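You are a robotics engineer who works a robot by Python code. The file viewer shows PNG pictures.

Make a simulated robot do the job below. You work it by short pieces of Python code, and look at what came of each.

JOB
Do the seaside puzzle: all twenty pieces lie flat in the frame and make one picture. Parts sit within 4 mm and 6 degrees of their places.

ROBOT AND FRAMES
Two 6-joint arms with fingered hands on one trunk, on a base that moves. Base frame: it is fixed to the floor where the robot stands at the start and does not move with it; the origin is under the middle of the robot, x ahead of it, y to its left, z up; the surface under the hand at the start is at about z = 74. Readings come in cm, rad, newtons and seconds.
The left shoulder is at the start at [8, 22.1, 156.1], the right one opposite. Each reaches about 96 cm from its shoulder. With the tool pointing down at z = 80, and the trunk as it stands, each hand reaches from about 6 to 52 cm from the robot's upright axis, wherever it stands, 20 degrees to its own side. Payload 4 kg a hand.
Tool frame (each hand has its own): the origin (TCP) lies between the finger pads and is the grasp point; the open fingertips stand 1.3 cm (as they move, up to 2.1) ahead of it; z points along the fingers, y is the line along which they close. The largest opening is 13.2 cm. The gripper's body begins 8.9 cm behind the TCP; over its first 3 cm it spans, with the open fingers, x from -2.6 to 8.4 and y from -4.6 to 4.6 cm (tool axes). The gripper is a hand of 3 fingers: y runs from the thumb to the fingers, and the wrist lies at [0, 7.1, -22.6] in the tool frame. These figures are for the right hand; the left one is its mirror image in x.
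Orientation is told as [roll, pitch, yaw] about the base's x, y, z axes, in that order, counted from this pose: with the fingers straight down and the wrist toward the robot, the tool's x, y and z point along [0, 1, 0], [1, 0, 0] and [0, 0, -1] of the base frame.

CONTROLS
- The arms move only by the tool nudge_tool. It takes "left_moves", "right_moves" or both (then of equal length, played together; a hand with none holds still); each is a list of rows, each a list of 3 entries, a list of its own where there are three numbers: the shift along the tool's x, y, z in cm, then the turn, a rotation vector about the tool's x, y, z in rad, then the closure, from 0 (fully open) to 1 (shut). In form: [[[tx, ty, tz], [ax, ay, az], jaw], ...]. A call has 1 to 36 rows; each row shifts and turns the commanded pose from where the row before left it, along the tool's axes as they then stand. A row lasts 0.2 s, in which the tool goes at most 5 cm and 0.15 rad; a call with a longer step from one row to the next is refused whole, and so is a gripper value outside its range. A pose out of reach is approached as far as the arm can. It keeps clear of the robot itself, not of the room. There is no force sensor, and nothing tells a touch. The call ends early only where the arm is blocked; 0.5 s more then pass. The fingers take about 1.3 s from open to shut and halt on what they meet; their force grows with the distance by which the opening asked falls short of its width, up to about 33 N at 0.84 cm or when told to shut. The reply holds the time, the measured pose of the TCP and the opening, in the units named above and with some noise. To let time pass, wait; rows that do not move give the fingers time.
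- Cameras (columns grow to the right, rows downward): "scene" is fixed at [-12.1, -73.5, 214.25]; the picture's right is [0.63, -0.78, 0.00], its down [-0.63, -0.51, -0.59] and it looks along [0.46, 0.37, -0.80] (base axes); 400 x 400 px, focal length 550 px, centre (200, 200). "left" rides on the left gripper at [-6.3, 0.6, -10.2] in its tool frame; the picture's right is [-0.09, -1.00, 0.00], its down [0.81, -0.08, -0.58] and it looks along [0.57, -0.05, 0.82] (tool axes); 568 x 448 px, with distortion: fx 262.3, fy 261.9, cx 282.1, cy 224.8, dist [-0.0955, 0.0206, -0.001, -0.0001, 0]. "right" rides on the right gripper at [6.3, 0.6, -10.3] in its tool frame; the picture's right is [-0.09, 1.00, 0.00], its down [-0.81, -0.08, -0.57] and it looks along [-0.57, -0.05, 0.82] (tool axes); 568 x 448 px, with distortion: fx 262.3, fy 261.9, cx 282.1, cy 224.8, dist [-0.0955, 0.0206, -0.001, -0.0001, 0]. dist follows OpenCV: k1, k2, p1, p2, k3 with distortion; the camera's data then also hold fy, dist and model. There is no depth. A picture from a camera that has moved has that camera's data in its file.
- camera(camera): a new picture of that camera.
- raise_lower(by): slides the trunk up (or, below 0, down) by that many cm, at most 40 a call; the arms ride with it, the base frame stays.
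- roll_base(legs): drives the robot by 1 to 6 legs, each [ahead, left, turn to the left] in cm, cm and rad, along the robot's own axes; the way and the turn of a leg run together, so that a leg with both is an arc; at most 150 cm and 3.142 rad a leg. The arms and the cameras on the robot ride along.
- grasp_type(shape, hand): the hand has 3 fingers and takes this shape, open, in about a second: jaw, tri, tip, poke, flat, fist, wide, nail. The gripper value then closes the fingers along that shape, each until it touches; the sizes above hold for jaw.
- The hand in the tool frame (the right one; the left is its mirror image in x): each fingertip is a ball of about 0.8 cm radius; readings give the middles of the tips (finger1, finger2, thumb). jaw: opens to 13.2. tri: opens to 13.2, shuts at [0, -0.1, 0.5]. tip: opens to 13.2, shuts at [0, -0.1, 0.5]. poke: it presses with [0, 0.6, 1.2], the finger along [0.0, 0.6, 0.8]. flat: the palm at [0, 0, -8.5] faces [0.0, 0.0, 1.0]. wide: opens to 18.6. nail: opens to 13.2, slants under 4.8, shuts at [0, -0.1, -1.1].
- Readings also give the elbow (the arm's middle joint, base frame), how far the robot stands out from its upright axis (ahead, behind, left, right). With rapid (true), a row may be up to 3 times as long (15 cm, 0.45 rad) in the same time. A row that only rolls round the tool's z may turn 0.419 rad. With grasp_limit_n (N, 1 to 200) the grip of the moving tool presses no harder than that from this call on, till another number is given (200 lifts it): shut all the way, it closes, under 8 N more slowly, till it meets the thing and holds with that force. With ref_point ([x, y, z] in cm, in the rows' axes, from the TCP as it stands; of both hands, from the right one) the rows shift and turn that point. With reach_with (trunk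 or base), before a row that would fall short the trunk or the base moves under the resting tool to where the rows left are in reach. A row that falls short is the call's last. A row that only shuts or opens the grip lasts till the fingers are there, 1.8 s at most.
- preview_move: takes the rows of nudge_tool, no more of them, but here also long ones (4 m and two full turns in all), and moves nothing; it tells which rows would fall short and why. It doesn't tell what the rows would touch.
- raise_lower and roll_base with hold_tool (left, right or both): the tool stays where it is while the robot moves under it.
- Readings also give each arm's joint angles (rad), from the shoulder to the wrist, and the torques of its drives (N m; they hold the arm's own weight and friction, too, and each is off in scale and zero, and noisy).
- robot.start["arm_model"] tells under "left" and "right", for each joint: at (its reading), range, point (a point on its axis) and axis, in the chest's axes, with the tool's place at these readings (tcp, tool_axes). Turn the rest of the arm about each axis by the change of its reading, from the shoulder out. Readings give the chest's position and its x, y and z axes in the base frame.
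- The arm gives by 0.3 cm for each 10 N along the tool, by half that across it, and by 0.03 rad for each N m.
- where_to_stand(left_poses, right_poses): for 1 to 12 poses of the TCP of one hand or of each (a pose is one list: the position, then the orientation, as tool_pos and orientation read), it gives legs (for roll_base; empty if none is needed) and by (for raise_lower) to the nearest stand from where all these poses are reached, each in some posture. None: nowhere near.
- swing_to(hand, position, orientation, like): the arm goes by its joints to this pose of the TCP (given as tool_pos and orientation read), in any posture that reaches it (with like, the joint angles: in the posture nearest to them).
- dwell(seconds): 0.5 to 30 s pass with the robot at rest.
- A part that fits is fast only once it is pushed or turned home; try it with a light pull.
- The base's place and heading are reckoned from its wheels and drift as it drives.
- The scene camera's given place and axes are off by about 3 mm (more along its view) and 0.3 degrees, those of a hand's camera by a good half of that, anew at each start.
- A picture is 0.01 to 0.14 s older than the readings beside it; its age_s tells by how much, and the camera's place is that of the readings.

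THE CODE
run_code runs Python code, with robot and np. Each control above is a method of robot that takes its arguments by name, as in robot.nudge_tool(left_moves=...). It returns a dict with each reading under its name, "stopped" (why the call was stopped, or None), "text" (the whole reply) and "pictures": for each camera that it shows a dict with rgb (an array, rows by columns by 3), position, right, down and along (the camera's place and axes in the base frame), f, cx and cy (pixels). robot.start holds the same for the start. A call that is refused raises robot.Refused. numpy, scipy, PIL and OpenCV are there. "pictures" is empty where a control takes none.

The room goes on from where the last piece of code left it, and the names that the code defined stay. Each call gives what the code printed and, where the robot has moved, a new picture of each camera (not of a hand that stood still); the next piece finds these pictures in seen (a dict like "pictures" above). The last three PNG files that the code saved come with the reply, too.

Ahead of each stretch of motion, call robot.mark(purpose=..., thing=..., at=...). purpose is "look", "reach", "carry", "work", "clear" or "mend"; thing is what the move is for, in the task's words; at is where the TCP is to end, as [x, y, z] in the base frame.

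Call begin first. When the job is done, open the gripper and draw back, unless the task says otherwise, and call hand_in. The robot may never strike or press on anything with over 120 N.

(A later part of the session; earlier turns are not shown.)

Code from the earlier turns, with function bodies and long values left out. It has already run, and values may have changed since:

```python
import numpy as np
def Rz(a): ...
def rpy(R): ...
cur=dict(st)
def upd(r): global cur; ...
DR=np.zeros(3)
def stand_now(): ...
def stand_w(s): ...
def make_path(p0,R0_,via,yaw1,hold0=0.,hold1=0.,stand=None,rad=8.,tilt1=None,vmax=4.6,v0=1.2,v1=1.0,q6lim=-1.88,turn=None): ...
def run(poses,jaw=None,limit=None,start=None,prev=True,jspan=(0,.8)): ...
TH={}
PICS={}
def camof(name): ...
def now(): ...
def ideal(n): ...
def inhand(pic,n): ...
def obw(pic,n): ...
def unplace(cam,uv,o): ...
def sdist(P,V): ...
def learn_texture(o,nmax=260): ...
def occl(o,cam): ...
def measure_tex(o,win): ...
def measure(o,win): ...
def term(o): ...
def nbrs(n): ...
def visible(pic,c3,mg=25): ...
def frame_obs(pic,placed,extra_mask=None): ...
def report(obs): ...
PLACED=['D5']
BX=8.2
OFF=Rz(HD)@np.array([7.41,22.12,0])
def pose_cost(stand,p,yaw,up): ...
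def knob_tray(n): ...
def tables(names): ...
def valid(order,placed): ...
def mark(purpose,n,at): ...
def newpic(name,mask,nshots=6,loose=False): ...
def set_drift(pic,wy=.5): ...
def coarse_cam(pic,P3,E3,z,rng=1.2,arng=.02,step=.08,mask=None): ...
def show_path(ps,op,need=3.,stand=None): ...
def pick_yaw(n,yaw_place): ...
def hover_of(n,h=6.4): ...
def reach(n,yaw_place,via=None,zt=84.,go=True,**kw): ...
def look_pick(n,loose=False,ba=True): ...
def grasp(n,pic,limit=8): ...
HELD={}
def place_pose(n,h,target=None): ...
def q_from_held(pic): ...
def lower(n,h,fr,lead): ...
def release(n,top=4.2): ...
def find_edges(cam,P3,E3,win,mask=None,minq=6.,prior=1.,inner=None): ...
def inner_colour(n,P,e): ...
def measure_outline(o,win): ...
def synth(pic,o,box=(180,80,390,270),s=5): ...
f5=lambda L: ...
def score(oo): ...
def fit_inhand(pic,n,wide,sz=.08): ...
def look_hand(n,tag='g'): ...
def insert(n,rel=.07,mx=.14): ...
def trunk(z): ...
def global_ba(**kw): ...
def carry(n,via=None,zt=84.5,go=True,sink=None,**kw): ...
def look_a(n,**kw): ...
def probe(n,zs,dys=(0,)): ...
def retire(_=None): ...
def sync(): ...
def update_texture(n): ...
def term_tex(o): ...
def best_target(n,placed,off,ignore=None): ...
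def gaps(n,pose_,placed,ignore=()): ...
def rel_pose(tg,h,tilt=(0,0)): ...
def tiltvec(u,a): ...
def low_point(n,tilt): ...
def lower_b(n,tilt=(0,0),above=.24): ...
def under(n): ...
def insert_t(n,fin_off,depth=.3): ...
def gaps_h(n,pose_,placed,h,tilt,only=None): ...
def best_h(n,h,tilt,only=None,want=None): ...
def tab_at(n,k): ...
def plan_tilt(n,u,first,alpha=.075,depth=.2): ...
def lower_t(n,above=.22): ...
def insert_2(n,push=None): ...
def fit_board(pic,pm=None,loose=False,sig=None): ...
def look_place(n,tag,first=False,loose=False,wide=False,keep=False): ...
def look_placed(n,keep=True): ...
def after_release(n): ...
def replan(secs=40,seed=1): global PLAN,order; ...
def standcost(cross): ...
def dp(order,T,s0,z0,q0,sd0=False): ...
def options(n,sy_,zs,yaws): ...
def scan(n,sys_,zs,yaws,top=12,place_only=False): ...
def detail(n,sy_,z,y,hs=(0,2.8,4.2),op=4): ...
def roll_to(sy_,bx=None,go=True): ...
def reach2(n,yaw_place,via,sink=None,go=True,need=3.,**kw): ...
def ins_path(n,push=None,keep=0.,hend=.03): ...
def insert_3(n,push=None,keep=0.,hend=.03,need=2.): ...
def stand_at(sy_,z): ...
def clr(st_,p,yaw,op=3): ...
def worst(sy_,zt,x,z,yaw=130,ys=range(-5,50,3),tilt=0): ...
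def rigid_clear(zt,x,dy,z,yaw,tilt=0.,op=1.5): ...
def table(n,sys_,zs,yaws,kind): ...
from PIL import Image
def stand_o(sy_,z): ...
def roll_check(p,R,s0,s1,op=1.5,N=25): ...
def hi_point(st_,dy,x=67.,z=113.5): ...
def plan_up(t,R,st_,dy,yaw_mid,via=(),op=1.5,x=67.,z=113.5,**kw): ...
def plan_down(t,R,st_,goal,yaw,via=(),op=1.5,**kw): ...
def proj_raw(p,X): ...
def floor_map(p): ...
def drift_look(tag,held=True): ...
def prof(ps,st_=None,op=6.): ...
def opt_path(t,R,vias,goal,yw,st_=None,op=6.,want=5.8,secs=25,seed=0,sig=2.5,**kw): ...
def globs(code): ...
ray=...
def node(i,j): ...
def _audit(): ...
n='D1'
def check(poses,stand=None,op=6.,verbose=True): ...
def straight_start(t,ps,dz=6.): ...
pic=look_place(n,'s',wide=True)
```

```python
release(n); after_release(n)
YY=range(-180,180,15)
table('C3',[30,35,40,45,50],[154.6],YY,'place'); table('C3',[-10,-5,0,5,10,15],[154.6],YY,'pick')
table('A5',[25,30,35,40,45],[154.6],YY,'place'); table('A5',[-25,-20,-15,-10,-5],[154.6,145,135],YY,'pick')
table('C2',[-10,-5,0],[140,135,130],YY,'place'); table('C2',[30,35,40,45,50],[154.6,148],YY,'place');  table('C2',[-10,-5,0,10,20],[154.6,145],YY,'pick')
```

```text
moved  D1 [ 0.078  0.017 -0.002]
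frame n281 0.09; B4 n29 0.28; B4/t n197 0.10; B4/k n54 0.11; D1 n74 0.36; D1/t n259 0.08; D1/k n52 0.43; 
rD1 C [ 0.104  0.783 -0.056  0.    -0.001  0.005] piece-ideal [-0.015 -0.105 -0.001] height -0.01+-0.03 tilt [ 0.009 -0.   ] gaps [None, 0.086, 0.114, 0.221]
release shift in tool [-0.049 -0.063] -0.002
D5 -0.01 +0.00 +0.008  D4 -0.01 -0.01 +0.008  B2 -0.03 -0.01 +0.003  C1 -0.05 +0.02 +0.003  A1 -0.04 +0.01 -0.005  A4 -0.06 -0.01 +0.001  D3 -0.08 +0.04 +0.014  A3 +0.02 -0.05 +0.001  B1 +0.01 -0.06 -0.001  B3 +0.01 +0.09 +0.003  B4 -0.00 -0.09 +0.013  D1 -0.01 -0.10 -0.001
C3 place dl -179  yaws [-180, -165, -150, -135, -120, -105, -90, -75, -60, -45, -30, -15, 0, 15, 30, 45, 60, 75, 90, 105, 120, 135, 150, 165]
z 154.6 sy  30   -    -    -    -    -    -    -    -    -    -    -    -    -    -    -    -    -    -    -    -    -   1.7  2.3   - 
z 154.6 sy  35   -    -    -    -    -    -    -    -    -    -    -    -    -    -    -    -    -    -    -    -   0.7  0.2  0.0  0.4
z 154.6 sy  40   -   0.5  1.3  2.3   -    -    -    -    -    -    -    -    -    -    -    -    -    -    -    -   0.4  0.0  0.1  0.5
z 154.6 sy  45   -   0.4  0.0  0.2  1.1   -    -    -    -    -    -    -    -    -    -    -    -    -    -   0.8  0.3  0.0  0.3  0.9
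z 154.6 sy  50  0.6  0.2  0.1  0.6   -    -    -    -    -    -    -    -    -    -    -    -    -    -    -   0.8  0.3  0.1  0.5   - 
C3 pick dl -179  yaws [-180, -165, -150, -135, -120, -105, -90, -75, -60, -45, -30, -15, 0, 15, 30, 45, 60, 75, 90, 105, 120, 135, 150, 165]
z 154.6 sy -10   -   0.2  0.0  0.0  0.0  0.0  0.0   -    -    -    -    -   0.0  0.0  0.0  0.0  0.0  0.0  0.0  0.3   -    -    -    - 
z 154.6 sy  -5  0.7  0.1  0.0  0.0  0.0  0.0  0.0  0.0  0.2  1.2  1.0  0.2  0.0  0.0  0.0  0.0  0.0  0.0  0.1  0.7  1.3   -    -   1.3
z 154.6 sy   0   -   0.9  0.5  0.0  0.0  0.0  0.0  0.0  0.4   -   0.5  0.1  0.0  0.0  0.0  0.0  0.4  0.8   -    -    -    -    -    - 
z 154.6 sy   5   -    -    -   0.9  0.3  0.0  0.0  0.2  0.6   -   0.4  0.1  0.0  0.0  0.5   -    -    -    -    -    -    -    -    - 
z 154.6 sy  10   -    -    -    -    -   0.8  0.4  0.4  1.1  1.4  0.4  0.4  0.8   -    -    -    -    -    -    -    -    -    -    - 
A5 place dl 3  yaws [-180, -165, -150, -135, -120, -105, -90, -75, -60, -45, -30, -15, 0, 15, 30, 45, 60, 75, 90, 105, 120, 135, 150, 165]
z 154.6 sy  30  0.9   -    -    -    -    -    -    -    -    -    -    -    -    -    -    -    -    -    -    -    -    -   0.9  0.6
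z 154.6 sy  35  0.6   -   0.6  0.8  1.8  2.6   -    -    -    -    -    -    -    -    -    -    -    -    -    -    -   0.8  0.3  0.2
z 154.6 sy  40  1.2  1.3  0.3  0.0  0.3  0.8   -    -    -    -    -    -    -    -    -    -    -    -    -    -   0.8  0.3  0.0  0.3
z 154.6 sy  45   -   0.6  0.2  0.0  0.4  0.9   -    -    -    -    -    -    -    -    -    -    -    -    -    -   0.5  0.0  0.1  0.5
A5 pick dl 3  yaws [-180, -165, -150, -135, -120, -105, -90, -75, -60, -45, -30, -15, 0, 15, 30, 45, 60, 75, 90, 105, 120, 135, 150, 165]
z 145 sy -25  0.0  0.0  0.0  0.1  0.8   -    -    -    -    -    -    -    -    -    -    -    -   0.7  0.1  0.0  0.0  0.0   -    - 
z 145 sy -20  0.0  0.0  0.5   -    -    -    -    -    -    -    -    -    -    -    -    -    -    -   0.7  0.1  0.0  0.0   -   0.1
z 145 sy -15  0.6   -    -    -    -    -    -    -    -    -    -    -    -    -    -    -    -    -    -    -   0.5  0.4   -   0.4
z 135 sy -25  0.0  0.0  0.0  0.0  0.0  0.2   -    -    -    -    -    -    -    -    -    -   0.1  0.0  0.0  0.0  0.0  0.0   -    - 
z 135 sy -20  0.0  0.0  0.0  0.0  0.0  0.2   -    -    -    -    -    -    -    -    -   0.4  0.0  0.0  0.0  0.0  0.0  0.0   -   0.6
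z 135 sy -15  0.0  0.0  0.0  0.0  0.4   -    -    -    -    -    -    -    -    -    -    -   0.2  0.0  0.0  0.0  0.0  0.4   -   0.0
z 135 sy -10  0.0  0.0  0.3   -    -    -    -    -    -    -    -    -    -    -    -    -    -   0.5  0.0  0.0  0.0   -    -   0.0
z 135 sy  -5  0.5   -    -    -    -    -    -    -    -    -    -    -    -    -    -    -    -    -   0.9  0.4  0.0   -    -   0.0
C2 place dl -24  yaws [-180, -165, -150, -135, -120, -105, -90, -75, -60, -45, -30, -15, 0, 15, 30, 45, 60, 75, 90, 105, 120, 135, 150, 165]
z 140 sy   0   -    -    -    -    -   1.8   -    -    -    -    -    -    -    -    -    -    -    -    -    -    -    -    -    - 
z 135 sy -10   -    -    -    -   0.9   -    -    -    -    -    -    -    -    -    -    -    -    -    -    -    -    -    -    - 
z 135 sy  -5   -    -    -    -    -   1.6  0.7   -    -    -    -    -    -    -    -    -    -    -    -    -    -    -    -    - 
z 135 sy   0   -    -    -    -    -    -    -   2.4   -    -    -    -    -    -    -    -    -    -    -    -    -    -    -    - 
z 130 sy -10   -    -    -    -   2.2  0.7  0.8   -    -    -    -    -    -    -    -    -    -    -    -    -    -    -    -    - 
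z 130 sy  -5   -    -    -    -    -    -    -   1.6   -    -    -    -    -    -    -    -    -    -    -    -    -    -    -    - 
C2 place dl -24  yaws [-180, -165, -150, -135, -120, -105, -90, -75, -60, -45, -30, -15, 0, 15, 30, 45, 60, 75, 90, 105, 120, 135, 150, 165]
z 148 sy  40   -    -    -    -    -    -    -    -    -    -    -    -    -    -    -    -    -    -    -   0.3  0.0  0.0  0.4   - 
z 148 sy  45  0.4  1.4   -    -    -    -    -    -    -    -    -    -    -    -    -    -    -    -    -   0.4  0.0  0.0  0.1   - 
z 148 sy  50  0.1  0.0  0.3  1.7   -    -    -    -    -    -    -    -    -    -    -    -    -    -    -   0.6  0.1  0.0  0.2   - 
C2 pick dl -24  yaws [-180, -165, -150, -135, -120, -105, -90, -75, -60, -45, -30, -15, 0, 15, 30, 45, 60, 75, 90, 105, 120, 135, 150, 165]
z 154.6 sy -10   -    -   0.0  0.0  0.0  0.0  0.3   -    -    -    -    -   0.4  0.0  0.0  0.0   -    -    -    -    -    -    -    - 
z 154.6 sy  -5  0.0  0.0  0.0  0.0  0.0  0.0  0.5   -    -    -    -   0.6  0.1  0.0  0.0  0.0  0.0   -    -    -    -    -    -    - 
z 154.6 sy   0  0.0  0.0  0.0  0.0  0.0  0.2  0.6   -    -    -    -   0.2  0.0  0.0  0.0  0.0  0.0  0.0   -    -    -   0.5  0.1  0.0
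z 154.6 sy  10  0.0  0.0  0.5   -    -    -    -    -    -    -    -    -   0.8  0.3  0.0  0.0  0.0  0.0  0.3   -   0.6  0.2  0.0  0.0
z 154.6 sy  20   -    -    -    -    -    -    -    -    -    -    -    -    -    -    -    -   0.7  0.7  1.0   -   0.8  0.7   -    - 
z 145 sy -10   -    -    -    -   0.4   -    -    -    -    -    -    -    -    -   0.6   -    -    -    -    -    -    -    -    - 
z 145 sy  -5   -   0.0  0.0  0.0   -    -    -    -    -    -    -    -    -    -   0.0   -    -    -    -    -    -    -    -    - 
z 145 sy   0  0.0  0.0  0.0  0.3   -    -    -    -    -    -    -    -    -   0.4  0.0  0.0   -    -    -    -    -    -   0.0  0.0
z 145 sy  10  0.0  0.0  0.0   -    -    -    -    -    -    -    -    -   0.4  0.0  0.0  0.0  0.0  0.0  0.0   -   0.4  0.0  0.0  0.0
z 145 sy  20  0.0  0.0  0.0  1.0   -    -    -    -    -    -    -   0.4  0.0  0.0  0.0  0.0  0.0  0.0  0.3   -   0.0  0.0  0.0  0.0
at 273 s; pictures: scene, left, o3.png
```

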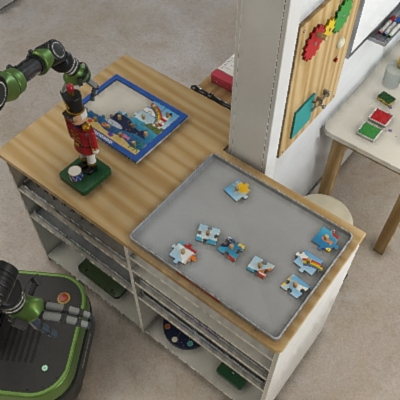

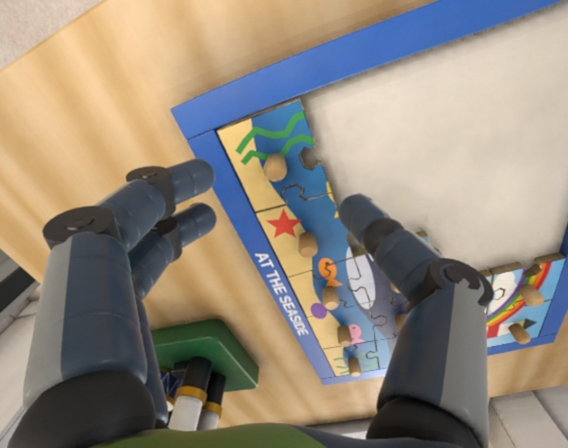

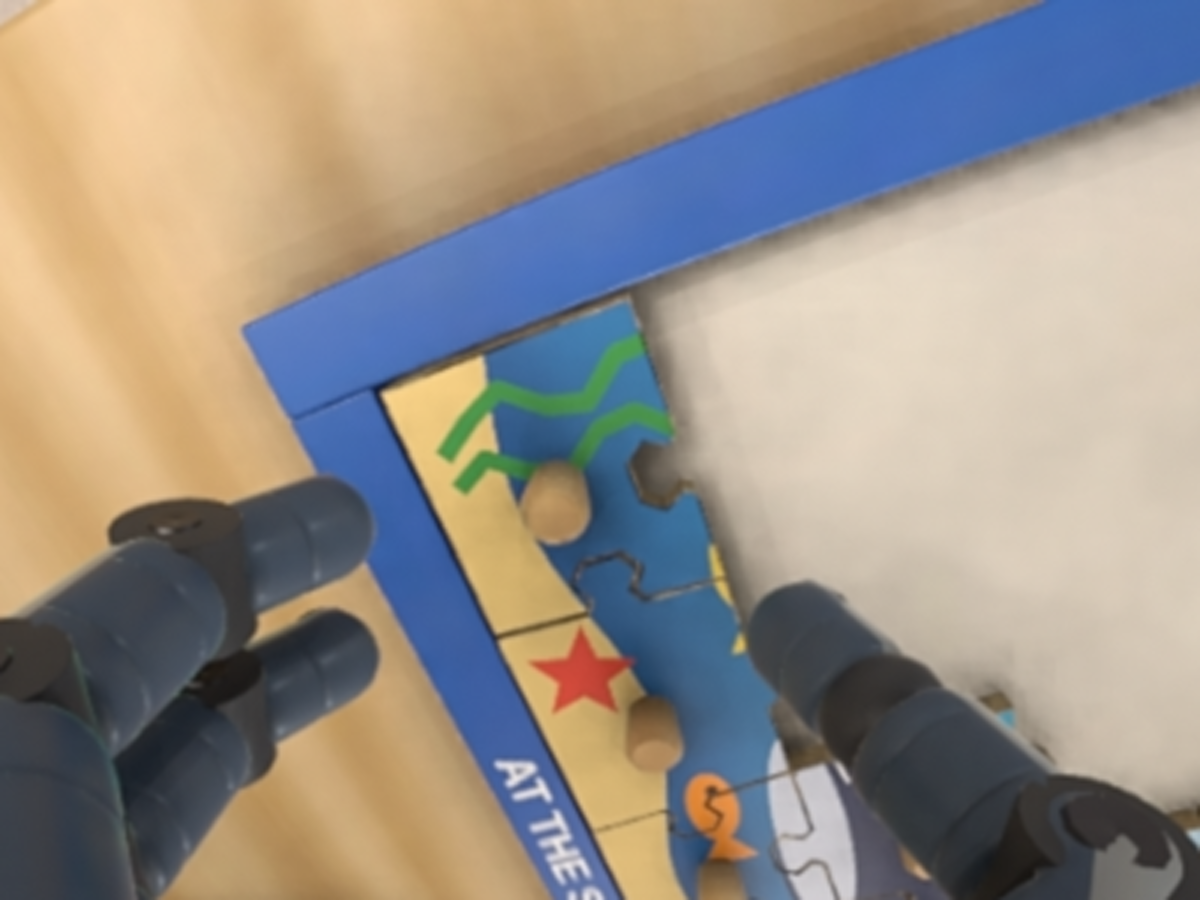

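```python
def plan_cross(n,sy1,goal,yaw_goal,yaw_mid,op,dy=-8.,viaU=None,viaD=None,secs=12,kwU={},kwD={},start=None,z0=None):
    t,R=now() if start is None else start; s0=stand_now()
    if z0 is not None: t=t+[0,0,z0-s0[3]]; s0[3]=z0
    s1=stand_o(sy1,s0[3]); P=hi_point(s0,dy,65.5,115.)
    if viaU is None: viaU=[[t[0]*.8+P[0]*.2,t[1]*.85+P[1]*.15,t[2]*.4+P[2]*.6]]
    print('UP',end=' '); psU,VU=opt_path(t,R,viaU,P,np.radians(yaw_mid),st_=s0,op=op,secs=secs,**dict(dict(rad=16.,hold0=max(0,80-t[2]),v1=1.6),**kwU))
    if op<2 and t[2]<79: psU=straight_start(t,psU)
    p,Rm=psU[-1]; rc=roll_check(p,Rm,s0,s1,op); print('ROLL',rc.round(1)); p1=p+np.r_[(s1-s0)[:2],0]
    if viaD is None: viaD=[[goal[0]*.8+p1[0]*.2,goal[1]*.85+p1[1]*.15,goal[2]*.4+p1[2]*.6]]
    print('DOWN',end=' '); psD,VD=opt_path(p1,Rm,viaD,goal,yaw_goal,st_=s1,op=op,secs=secs,**dict(dict(rad=16.,hold1=1.,v0=1.6),**kwD))
    return dict(t=t,R=R,psU=psU,VD=VD,rc=rc,sy1=sy1,op=op,kwD=kwD,cU=check(psU,s0,op=op,verbose=False))
n='C3'; _=scan('C3',[42,44,46],[154.6],range(-160,-124,5),6,place_only=True)
for sy_ in (-2,0,2,4): options('C3',sy_,[154.6],[-150,-145,-140])
XP=plan_cross(n,0.,hover_of(n),pick_yaw(n,np.radians(-145)),124,6.)
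```

```text
C3 sy 44 z 154.6 yaw -145 pick 0.0 place 0.0
C3 sy 44 z 154.6 yaw -140 pick 0.0 place 0.0
C3 sy 46 z 154.6 yaw -150 pick 0.0 place 0.0
C3 sy 46 z 154.6 yaw -145 pick 0.0 place 0.0
C3 sy 44 z 154.6 yaw -150 pick 0.0 place 0.0
C3 sy 46 z 154.6 yaw -140 pick 0.0 place 0.1
-150 pick [0.1] place [inf]
-145 pick [0.] place [inf]
-140 pick [0.] place [inf]
-150 pick [0.4] place [inf]
-145 pick [0.3] place [inf]
-140 pick [0.1] place [inf]
-150 pick [0.8] place [inf]
-145 pick [0.6] place [inf]
-140 pick [0.4] place [inf]
-150 pick [inf] place [inf]
-145 pick [inf] place [inf]
-140 pick [0.8] place [inf]
UP tries 67 via [[68.4, 37.9, 95.5]] len 38 tilt 0.00 n 11 D 60.9 margins [0.54 1.   0.23 2.3  0.21 0.49] clear [ 7.  30.2 22.8 -0.5] dq 0.15 q6max -0.91 q end [ 0.92 -0.02  2.33  0.54 -1.79  2.51]
[8.8 8.5 8.1 7.8 7.8 7.9 8.2 7.8 7.  7.5 8.3]
ROLL [ 6.2 17.5 33.3  3.4]
DOWN tries 88 via [[61.6, -19.6, 96.6]] len 39 tilt 0.00 n 13 D 65.7 margins [0.97 1.05 0.27 2.16 0.24 0.56] clear [23.5 17.5 21.1  1.6] dq 0.16 q6max -1.55 q end [ 0.38  0.18  1.06  0.64 -1.55  1.08]
[23.5 23.8 24.1 24.3 24.5 24.7 24.5 24.3 24.2 24.3 24.8 25.3 25.7]
at 273 s; pictures: none, as the robot has not moved
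```

```python
def do_up_roll(XP,jaw=None):
    assert XP['cU']['cl'][0]>4.5 and XP['rc'][0]>5
    run(XP['psU'],jaw,start=(XP['t'],XP['R'])); roll_to(XP['sy1'])
def do_down(XP,goal,yaw,need=4.):
    t,R=now(); ps=make_path(t,R,list(XP['VD'])+[goal],yaw,**dict(dict(rad=16.,hold1=1.,v0=1.6),**XP['kwD'])); c=check(ps,op=XP['op']); assert c['cl'][0]>need and c['cl'][1]>4
    run(ps,start=(t,R))
mark('reach',n,hover_of(n,2)); XP['sy1']=-1.; do_up_roll(XP,.55); do_down(XP,hover_of(n),pick_yaw(n,np.radians(-143))); pic=look_pick(n,loose=True); print(DR)
```

```text
t 276.1 at [ 65.17  26.82 114.98] err [-0.27 -0.04 -0.02] [0.    0.001 0.001] open 5.87 chest z 154.73
roll dx -0.1 dy -36.6 leg 30.69 -19.88 heading -0.9976 want -1.0099498004024974
t 279.0 base [7.18, -6.14, -1.014] stand [  7.13  -6.44  -1.01 154.73] tcp [64.26, -9.47, 114.92]
n 13 D 65.7 margins [0.97 1.05 0.26 2.16 0.24 0.56] clear [24.4 18.2 21.1  1.6] dq 0.15 q6max -1.54 q end [ 0.41  0.18  1.06  0.65 -1.54  1.09]
t 282.1 at [ 58.41 -28.4   81.57] err [-0.22  0.12  0.03] [ 0.     0.    -0.002] open 5.87 chest z 154.62
BA 12s size [5.806 6.209] g [0.135] z [75.151] mount [0.215 0.007 0.171 0.002 0.004 0.002] F [79.699 34.029 -0.006] Fz [75.728] Fdim [11.677 15.578  1.984  0.757] c [0.06] Wz [75.806] sd c [0.009] sd g [0.003]
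hC3 coarse [-0.56   0.08  -0.005 14.713] C [ 0.986  0.641 -0.102  0.    -0.001  0.011] tex 189 K [ 0.02 -0.01]
C2 n157 0.12; C3 n294 0.25; C4 n143 0.16; D2 n265 0.14; C3/k n51 0.15; 
knob in tool [ 0.07 -0.21  6.43]
[0.75024146 0.15146514 0.00836038]
at 282 s; pictures: scene, right, left, o1.png
```

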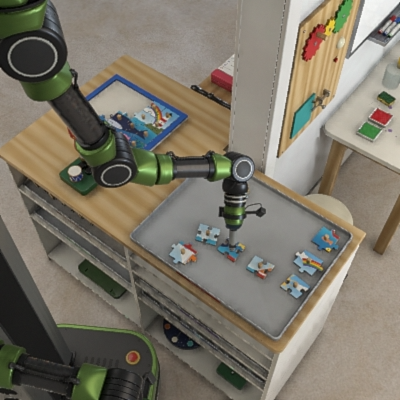

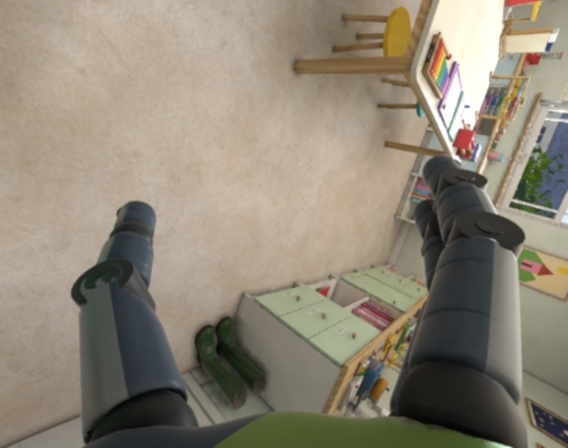

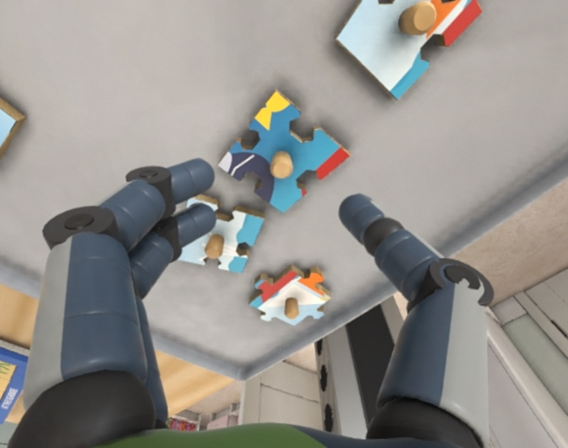

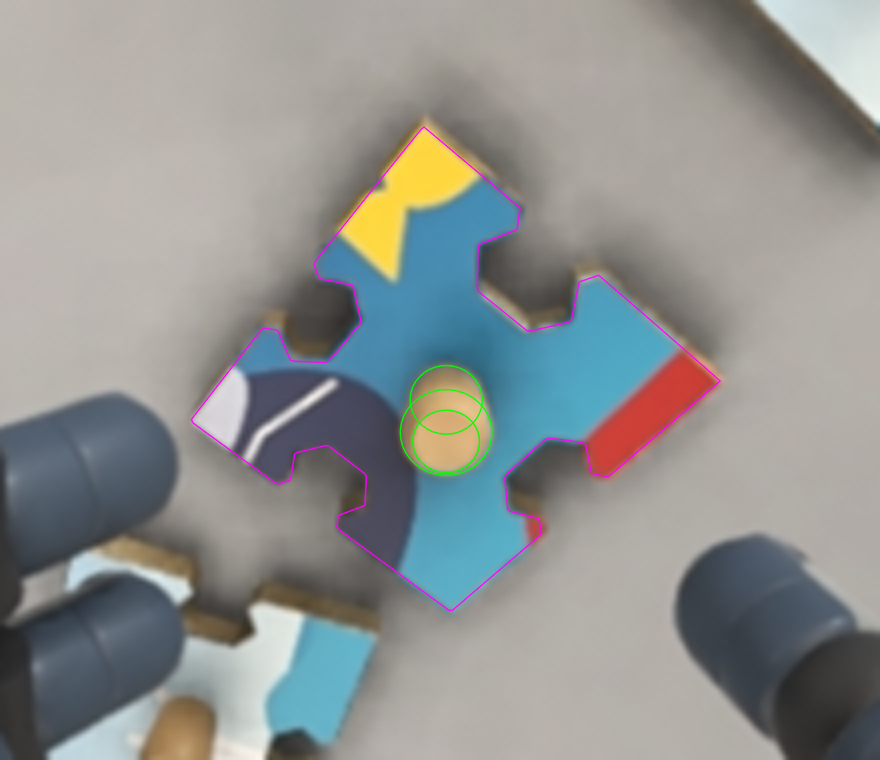

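```python
def roll_to(sy_,bx=None,go=True):
    s=stand_w(stand_now()); dx=(BX if bx is None else bx)-s[0]; dy=sy_-OFF[1]-s[1]
    hh=.7*s[2]+.3*(cur['robot x, y, heading'][2]+DR[2]); a,l,_=Rz(hh).T@np.array([dx,dy,0])
    print('roll dx %.1f dy %.1f leg'%(dx,dy),round(a,2),round(l,2),'heading',round(s[2],4))
    if go:
        upd(robot.roll_base(legs=[[float(a),float(l),0.]])); print('t',cur['t'],'base',cur['robot x, y, heading'],'stand_w',np.round(stand_w(stand_now()),3),'tcp',cur['left_tool_pos'])
grasp(n,pic)
h,Rh=place_pose(n,2.8); print(h,np.degrees(rpy(Rh)))
XP=plan_cross(n,44.5,h,rpy(Rh)[2],-143,1.5,kwU=dict(hold1=14.),secs=20)
print(np.array([p for p,_ in XP['psU']]).round(0).tolist())
```

```text
n 5 D 68.9 margins [1.46 1.33 0.78 2.2  0.49 1.92] clear [26.1 20.5 16.7  5.5] dq 0.07 q6max -1.40 q end [ 0.4   0.25  0.81  0.66 -1.4   1.  ]
t 285.7 grip 0.31 [[-1.24, 0.93, 0.51], [1.15, 1.08, 0.58], [0.03, -0.9, 0.34]] torques 9.71 6.69
  held fits [(204, -0.01), (203, -0.01), (202, -0.0), (199, -0.0), (192, 0.01), (190, 0.0)]
C3 n161 0.27; C3/t n84 0.09; C3/k n49 0.25; 
inhand [ 0.18   0.472  1.77   0.004 -0.027  2.514]
[76.77115276 39.87479097 80.44659975] [  -0.73007102   -1.37773804 -144.88489551]
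UP tries 137 via [[65.4, -14.4, 86.4]] len 46 tilt 0.28 n 28 D 68.3 margins [1.27 1.04 0.25 2.14 0.13 0.59] clear [24.6 17.8 17.4  1.4] dq 0.16 q6max -1.44 q end [ 0.59 -0.    2.31 -0.63 -1.86 -2.41]
[26.3 25.7 25.5 25.2 25.  24.8 24.7 24.7 24.8 24.8 24.9 25.  25.  25.1 25.2 25.3 25.4 25.5 25.5 25.4 25.4 25.4 25.5 25.6 25.5 25.2 24.8 24.6]
ROLL [ 4.2 20.  33.2  3.8]
DOWN tries 102 via [[73.9, 40.4, 89.3]] len 37 tilt 0.00 n 11 D 66.2 margins [1.06 1.08 0.29 2.17 0.2  0.62] clear [ 5.7 35.  20.   2.5] dq 0.18 q6max -0.82 q end [ 0.8   0.18  1.03 -0.69 -0.82 -1.94]
[8.3 9.4 9.3 8.2 7.2 6.4 5.8 5.7 5.8 5.8 5.8]
[[58.0, -29.0, 78.0], [58.0, -28.0, 79.0], [58.0, -28.0, 80.0], [59.0, -27.0, 80.0], [61.0, -23.0, 81.0], [61.0, -22.0, 82.0], [62.0, -21.0, 82.0], [62.0, -20.0, 83.0], [63.0, -20.0, 84.0], [63.0, -19.0, 85.0], [63.0, -18.0, 86.0], [64.0, -17.0, 87.0], [64.0, -17.0, 88.0], [64.0, -16.0, 89.0], [64.0, -15.0, 90.0], [64.0, -15.0, 91.0], [65.0, -14.0, 93.0], [65.0, -14.0, 94.0], [65.0, -13.0, 95.0], [65.0, -13.0, 96.0], [65.0, -13.0, 97.0], [65.0, -12.0, 98.0], [65.0, -12.0, 100.0], [65.0, -12.0, 101.0], [65.0, -11.0, 105.0], [65.0, -10.0, 109.0], [65.0, -10.0, 113.0], [64.0, -9.0, 115.0]]
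at 286 s; pictures: scene, left, o1.png
```

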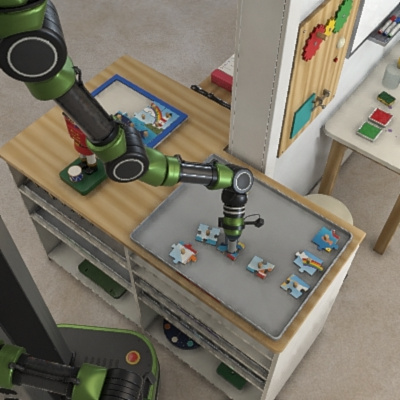

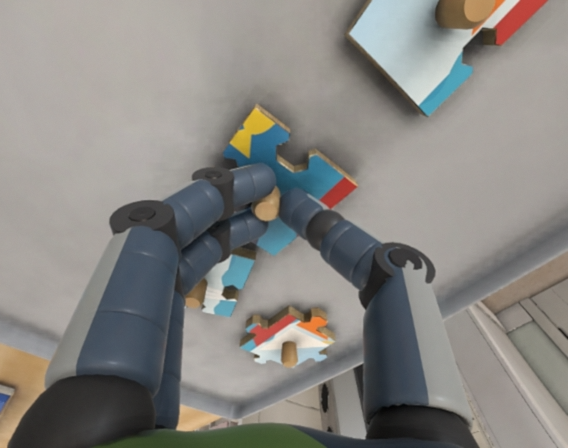

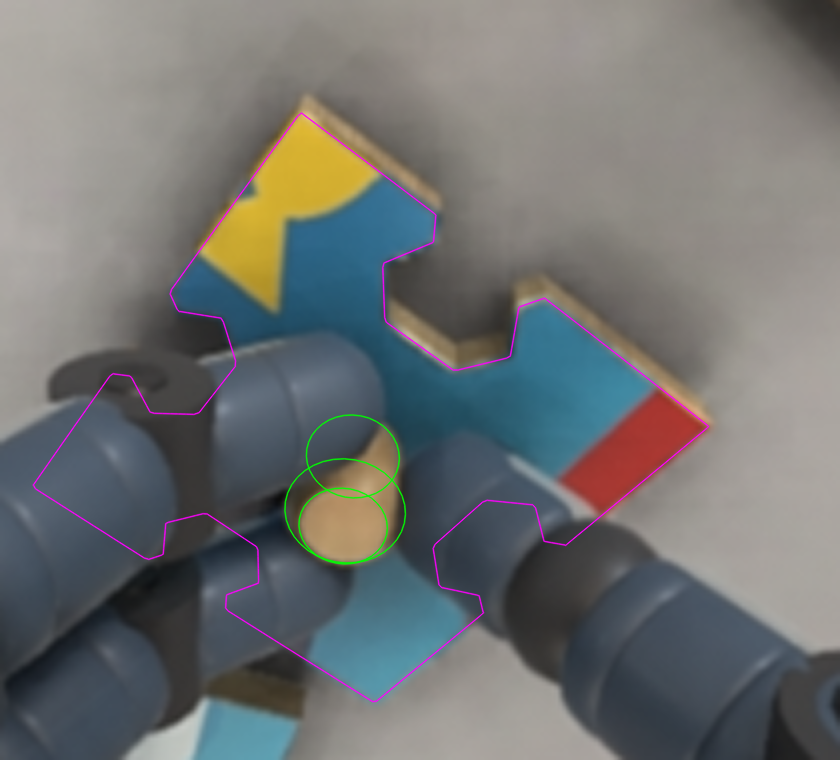

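```python
t,R=now(); s0=stand_now(); s1=stand_o(44.5,s0[3]); P=hi_point(s0,-6,66.,115.5)
for via,h1 in (([[t[0]+.3,t[1]+.3,84.],[64,-16,90]],16.),([[t[0]+.3,t[1]+.3,84.],[66,-14,91]],18.)):
    psU=make_path(t,R,via+[P],np.radians(-143),rad=10.,hold0=3.,hold1=h1,v1=1.6); print('tilt %.2f'%make_path.tilt,end=' '); cU=check(psU,op=1.5)
    print([(p.round(0).tolist()) for p,_ in psU[:10]])
p,Rm=psU[-1]; rc=roll_check(p,Rm,s0,s1); print(rc.round(1))
```

```text
tilt 0.34 n 29 D 67.7 margins [1.21 1.03 0.24 2.14 0.14 0.54] clear [24.3 19.5 18.1  1.2] dq 0.17 q6max -1.45 q end [ 0.66  0.    2.33 -0.6  -1.85 -2.46]
[[58.0, -29.0, 79.0], [58.0, -28.0, 81.0], [59.0, -28.0, 82.0], [59.0, -27.0, 83.0], [59.0, -27.0, 84.0], [59.0, -26.0, 84.0], [60.0, -25.0, 85.0], [60.0, -24.0, 86.0], [61.0, -23.0, 86.0], [61.0, -22.0, 87.0]]
tilt 0.32 n 29 D 67.7 margins [1.21 1.04 0.24 2.15 0.13 0.54] clear [24.3 18.9 18.2  1.5] dq 0.16 q6max -1.45 q end [ 0.66  0.    2.33 -0.6  -1.85 -2.46]
[[58.0, -29.0, 79.0], [58.0, -28.0, 81.0], [59.0, -28.0, 82.0], [59.0, -27.0, 83.0], [59.0, -27.0, 83.0], [60.0, -26.0, 84.0], [60.0, -25.0, 85.0], [61.0, -24.0, 86.0], [61.0, -24.0, 86.0], [61.0, -23.0, 87.0]]
[ 4.9 19.5 33.2  4. ]
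at 286 s; pictures: none, as the robot has not moved
```

```python
mark('carry',n,h-[0,0,2.8]); run(psU,start=(t,R)); roll_to(44.5); pic=drift_look('tC3')
```

```text
t 292.1 at [ 65.26  -7.   115.52] err [0.26 0.26 0.02] [-0.002 -0.     0.001] open 0.26 chest z 154.59
roll dx 0.2 dy 45.0 leg -37.81 24.42 heading -1.0012
t 295.3 base [7.22, 38.61, -1.01] stand_w [  7.848  38.782  -1.001 154.62 ] tcp [65.55, 37.71, 115.61]
  held fits [(197, 0.0), (196, 0.0), (196, 0.0), (196, 0.0), (196, 0.01), (196, 0.0)]
  moved  B1 [ 0.016 -0.035  0.003]
frame n185 0.05; 
coarse [ 0.24  -0.8   -0.005  3.999] C [ 0.024  1.434  0.061  0.    -0.003  0.014] sd [0.087 0.104 0.075 0.001] DR [0.75  0.151 0.008] -> [0.458 0.688 0.011]
at 295 s; pictures: scene, right, left, o2.png
```

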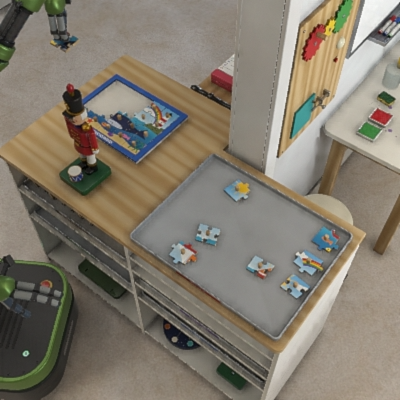

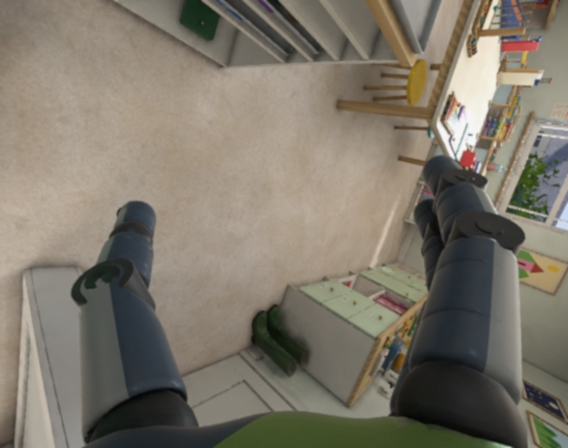

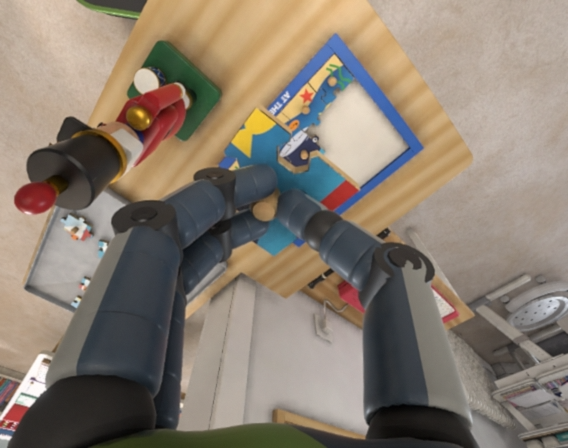

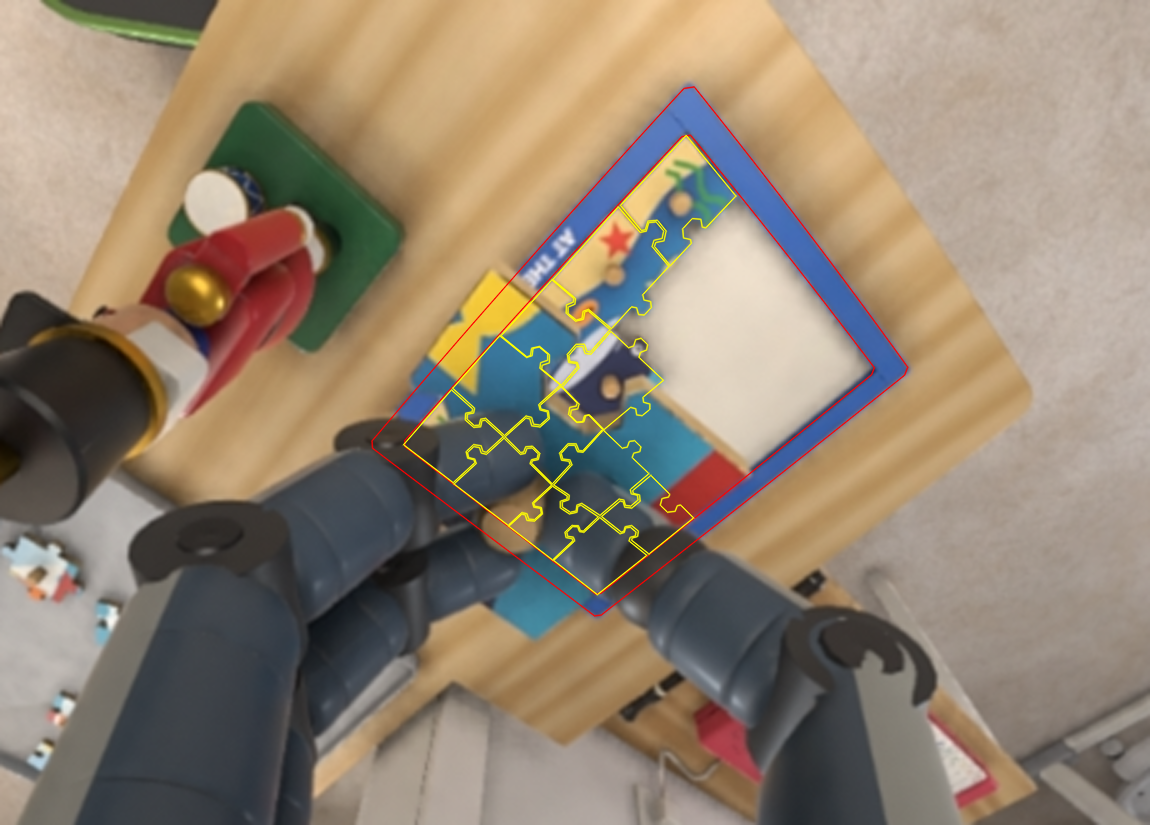

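```python
def tri(c1,u1,c2,u2):
    d1,d2=ray(c1,[u1])[0],ray(c2,[u2])[0]; o1,o2=np.array(c1['position']),np.array(c2['position'])
    a=np.linalg.lstsq(np.c_[d1,-d2],o2-o1,rcond=None)[0]; return (o1+d1*a[0]).round(1),(o2+d2*a[1]).round(1)
print('plume centre',tri(camof(pic),(35,197),seen['scene'],(70,88)))
h,Rh=place_pose(n,2.8); XP['VD']=np.array([[74.,h[1]+1.5,92.]]); do_down(XP,h,rpy(Rh)[2]); pic=look_a(n,loose=True)
```

```text
plume centre (array([ 54.4,  26.4, 110.9]), array([ 54.6,  26.3, 110.9]))
n 11 D 66.8 margins [1.06 1.1  0.28 2.16 0.21 0.56] clear [ 5.9 35.  20.   2.8] dq 0.19 q6max -0.82 q end [ 0.8   0.21  0.98 -0.7  -0.82 -1.92]
t 298.2 at [77.26 38.9  80.19] err [ 0.01 -0.28 -0.21] [-0.001  0.001 -0.001] open 0.25 chest z 154.7
  held fits [(201, 0.03), (201, 0.03), (200, 0.03), (200, 0.03), (200, 0.03), (200, 0.03)]
  moved  C1 [ 0.026 -0.055 -0.001] B4 [-0.004 -0.038  0.   ]
C3 n159 0.30; C3/t n83 0.10; C3/k n47 0.13; frame n462 0.09; B1 n24 0.17; B1/t n11 0.06; B4 n44 0.32; B4/t n212 0.14; B4/k n54 0.15; 
aC3 coarse [-0.08  -0.16   0.     9.558] C [ 0.086  1.715 -0.128  0.001 -0.001  0.015] sd [0.008 0.005 0.005 0.   ] inhand [ 0.178  0.432  1.73   0.068 -0.091  2.505]
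  off target [ 0.299 -0.028 -0.003] height 2.69 tilt [ 0.069 -0.092] target-ideal [ 0.009 -0.074  0.003] gaps now [None, -0.139, -0.047, None] at target [None, 0.127, 0.123, None]
at 298 s; pictures: scene, left, o2.png
```

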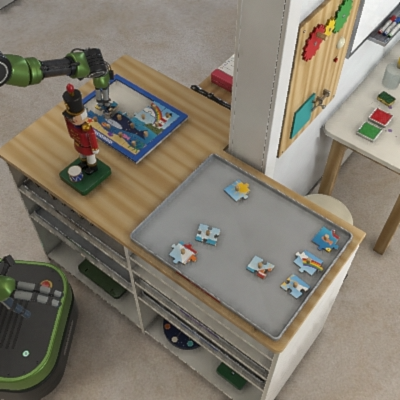

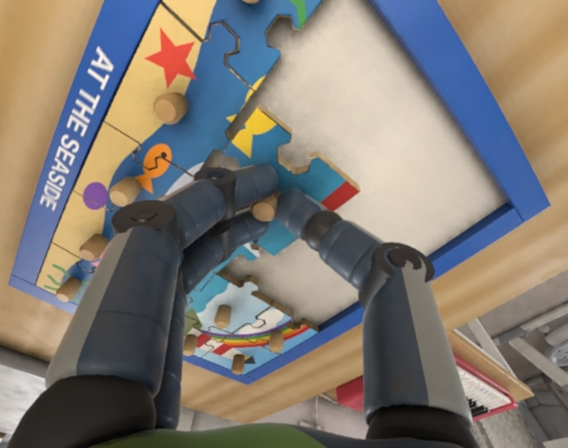

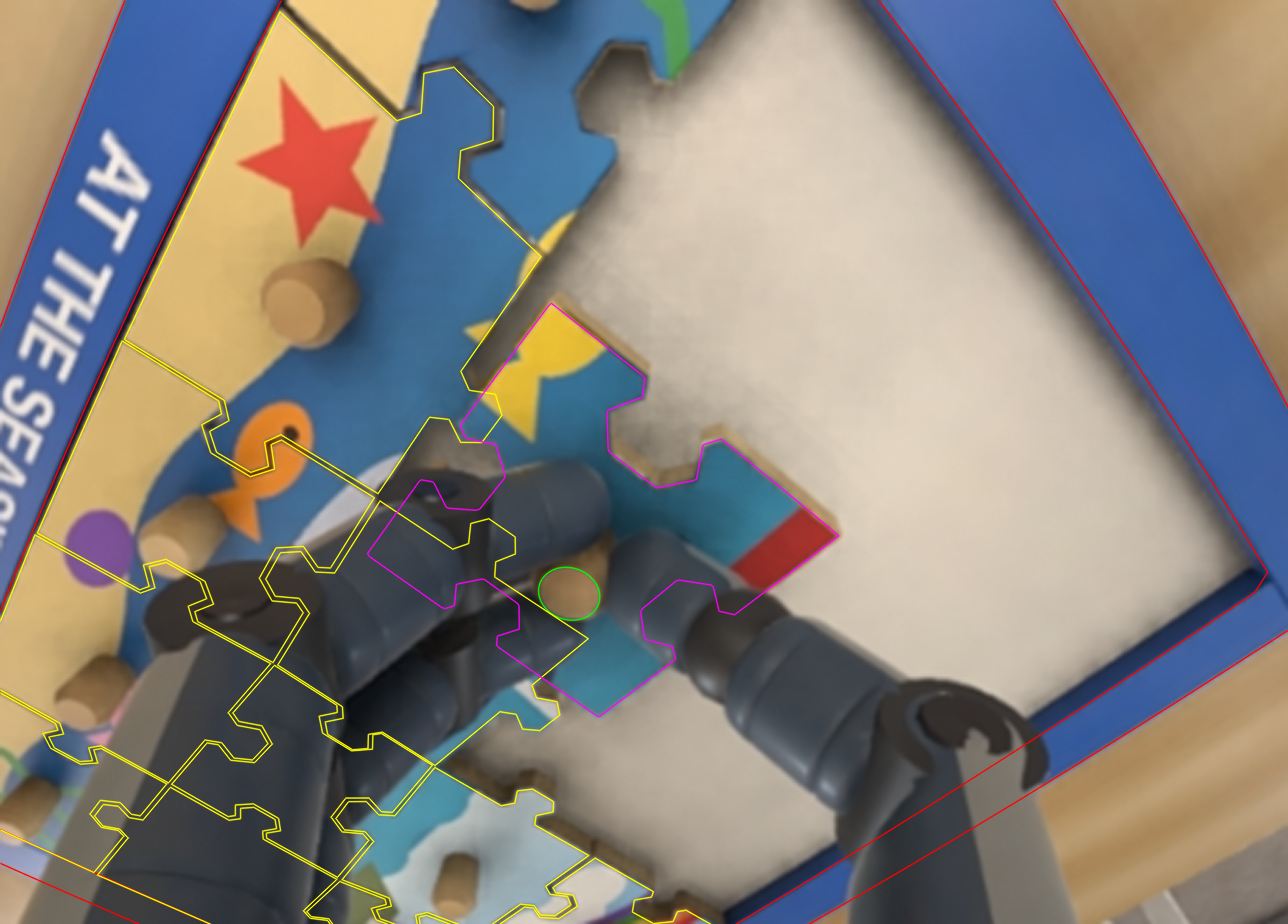

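```python
pic=look_place(n,'a2',wide=True)
plan_tilt(n,(-1,.1),[2],.055,.2); HELD['now']=now()
c=check([rel_pose(HELD['target'],HELD['he'],HELD['tilt']),rel_pose(HELD['tg2'],0.03,HELD['tilt']*0)],op=1.5)
if c['D']<71.6 and c['cl'][0]>3: lower_t(n); pic=look_place(n,'b',wide=True); plan_tilt(n,*HELD['plan']); under(n)
```

```text
held fits [(200, -0.0), (200, -0.0), (200, -0.0), (200, -0.0), (200, -0.0), (200, -0.0)]
C3 n159 0.28; C3/t n83 0.10; C3/k n49 0.15; frame n462 0.09; B1 n24 0.14; B1/t n11 0.05; B4 n44 0.28; B4/t n212 0.13; B4/k n54 0.16; 
a2C3 coarse [0.    0.    0.    9.764] C [ 0.088  1.713 -0.125  0.001 -0.001  0.015] sd [0.007 0.005 0.005 0.   ] inhand [ 0.178  0.432  1.731  0.069 -0.092  2.505]
  off target [ 0.302 -0.028 -0.003] height 2.69 tilt [ 0.07  -0.092] target-ideal [ 0.008 -0.075  0.003] gaps now [None, -0.141, -0.047, None] at target [None, 0.126, 0.123, None]
  stage 1 [ 0.011 -0.076  0.003] gap 0.124 stage 2 [ 0.015 -0.082 -0.   ] gap 0.127 he 0.63 lp 0.18 floor room 0.45 others tabs over top [np.float64(-0.08)]
n 2 D 69.6 margins [1.03 1.41 0.7  2.24 1.27 1.04] clear [ 7.  35.4 17.9  8.1] dq 0.11 q6max -0.73 q end [ 0.84  0.33  0.74 -0.62 -0.74 -1.96]
n 4 D 68.1 margins [1.03 1.38 0.85 2.21 1.21 1.01] clear [ 6.5 35.5 18.7  7.5] dq 0.06 q6max -0.75 q end [ 0.83  0.25  0.89 -0.61 -0.75 -1.97]
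t 299.3 at [77.01 39.16 78.59] err [-0.06  0.13 -0.13] [ 0.     0.004 -0.001] open 0.25 chest z 154.7
  torques 11.71 7.47
  held fits [(200, 0.01), (200, 0.01), (200, 0.01), (200, 0.01), (199, 0.01), (199, 0.01)]
  moved  A4 [ 0.037 -0.009 -0.001]
C3 n154 0.30; C3/t n82 0.09; C3/k n49 0.25; frame n431 0.12; B1 n62 0.18; B1/t n105 0.05; B4/t n195 0.14; B4/k n53 0.23; 
bC3 coarse [0.16  0.    0.    8.389] C [-0.047  1.631  0.04   0.002 -0.001  0.015] sd [0.007 0.004 0.004 0.   ] inhand [ 0.176  0.441  1.721  0.067 -0.091  2.502]
  off target [-0.089  0.041 -0.004] height 1.19 tilt [-0.006 -0.05 ] target-ideal [ 0.011 -0.077  0.003] gaps now [None, 0.023, 0.021, None] at target [None, 0.125, 0.121, None]
  stage 1 [ 0.013 -0.077  0.003] gap 0.122 stage 2 [ 0.014 -0.082 -0.   ] gap 0.127 he 0.63 lp 0.18 floor room 0.45 others tabs over top [np.float64(-0.08)]
  underside off target [-0.056  0.037 -0.004] lowest point over neighbours 0.32 gaps [None, 0.056, 0.056, None]
at 299 s; pictures: scene, left, o2.png
```

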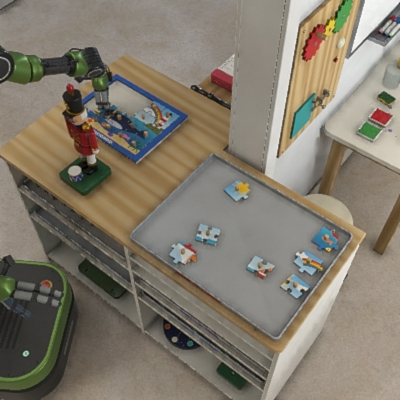

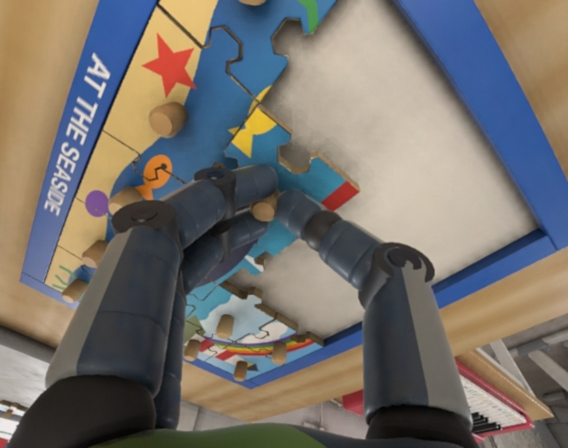

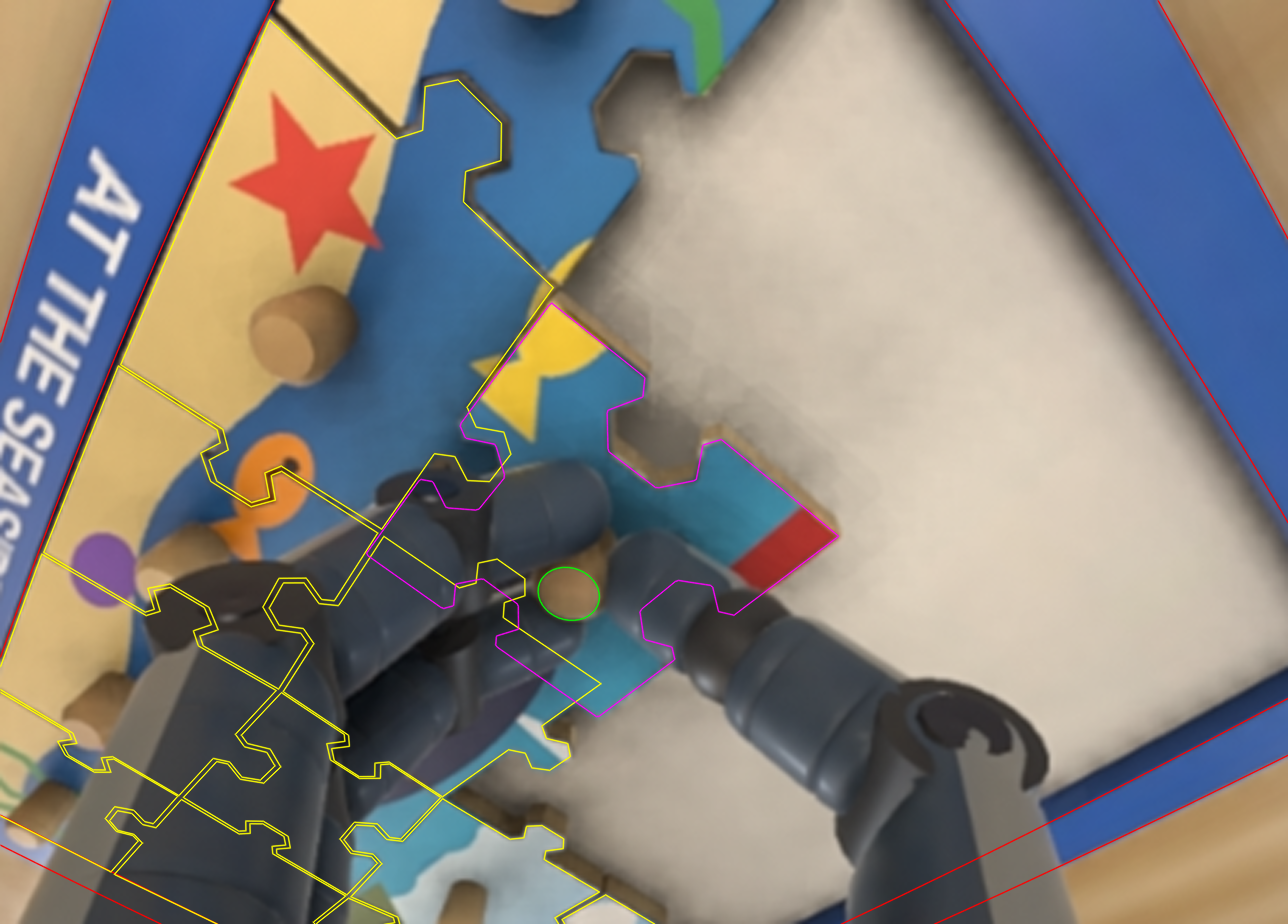

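```python
insert_3(n,(-.03,0,0)); pic=look_place(n,'s',wide=True)
```

```text
n 8 D 69.8 margins [1.03 1.41 0.68 2.23 1.26 1.05] clear [ 6.9 35.4 17.7  8.1] dq 0.04 q6max -0.72 q end [ 0.84  0.34  0.72 -0.63 -0.73 -1.95]
  torques before 11.71 7.47
t 301.4 at [77.35 39.11 77.54] err [0.04 0.03 0.08] [ 0.002 -0.003 -0.002] open 0.25 chest z 154.7
  torques 11.93 6.99
  held fits [(206, -0.01), (206, -0.01), (206, -0.01), (206, -0.01), (204, -0.0), (204, -0.0)]
  moved  B1 [ 0.037  0.031 -0.007] B4 [0.036 0.042 0.008]
C3 n159 0.28; C3/t n82 0.09; C3/k n47 0.27; frame n438 0.14; B1 n72 0.17; B1/t n119 0.07; B4 n14 0.09; B4/t n195 0.16; B4/k n54 0.18; 
sC3 coarse [ 0.    -0.08   0.     9.188] C [-0.012  1.713 -0.015  0.    -0.     0.013] sd [0.008 0.004 0.004 0.   ] inhand [ 0.181  0.445  1.726  0.065 -0.091  2.505]
  off target [-0.003  0.036 -0.001] height 0.05 tilt [-0.001 -0.001] target-ideal [ 0.064 -0.018  0.003] gaps now [None, 0.089, 0.096, None] at target [None, 0.109, 0.106, None]
at 301 s; pictures: scene, left, o2.png
```

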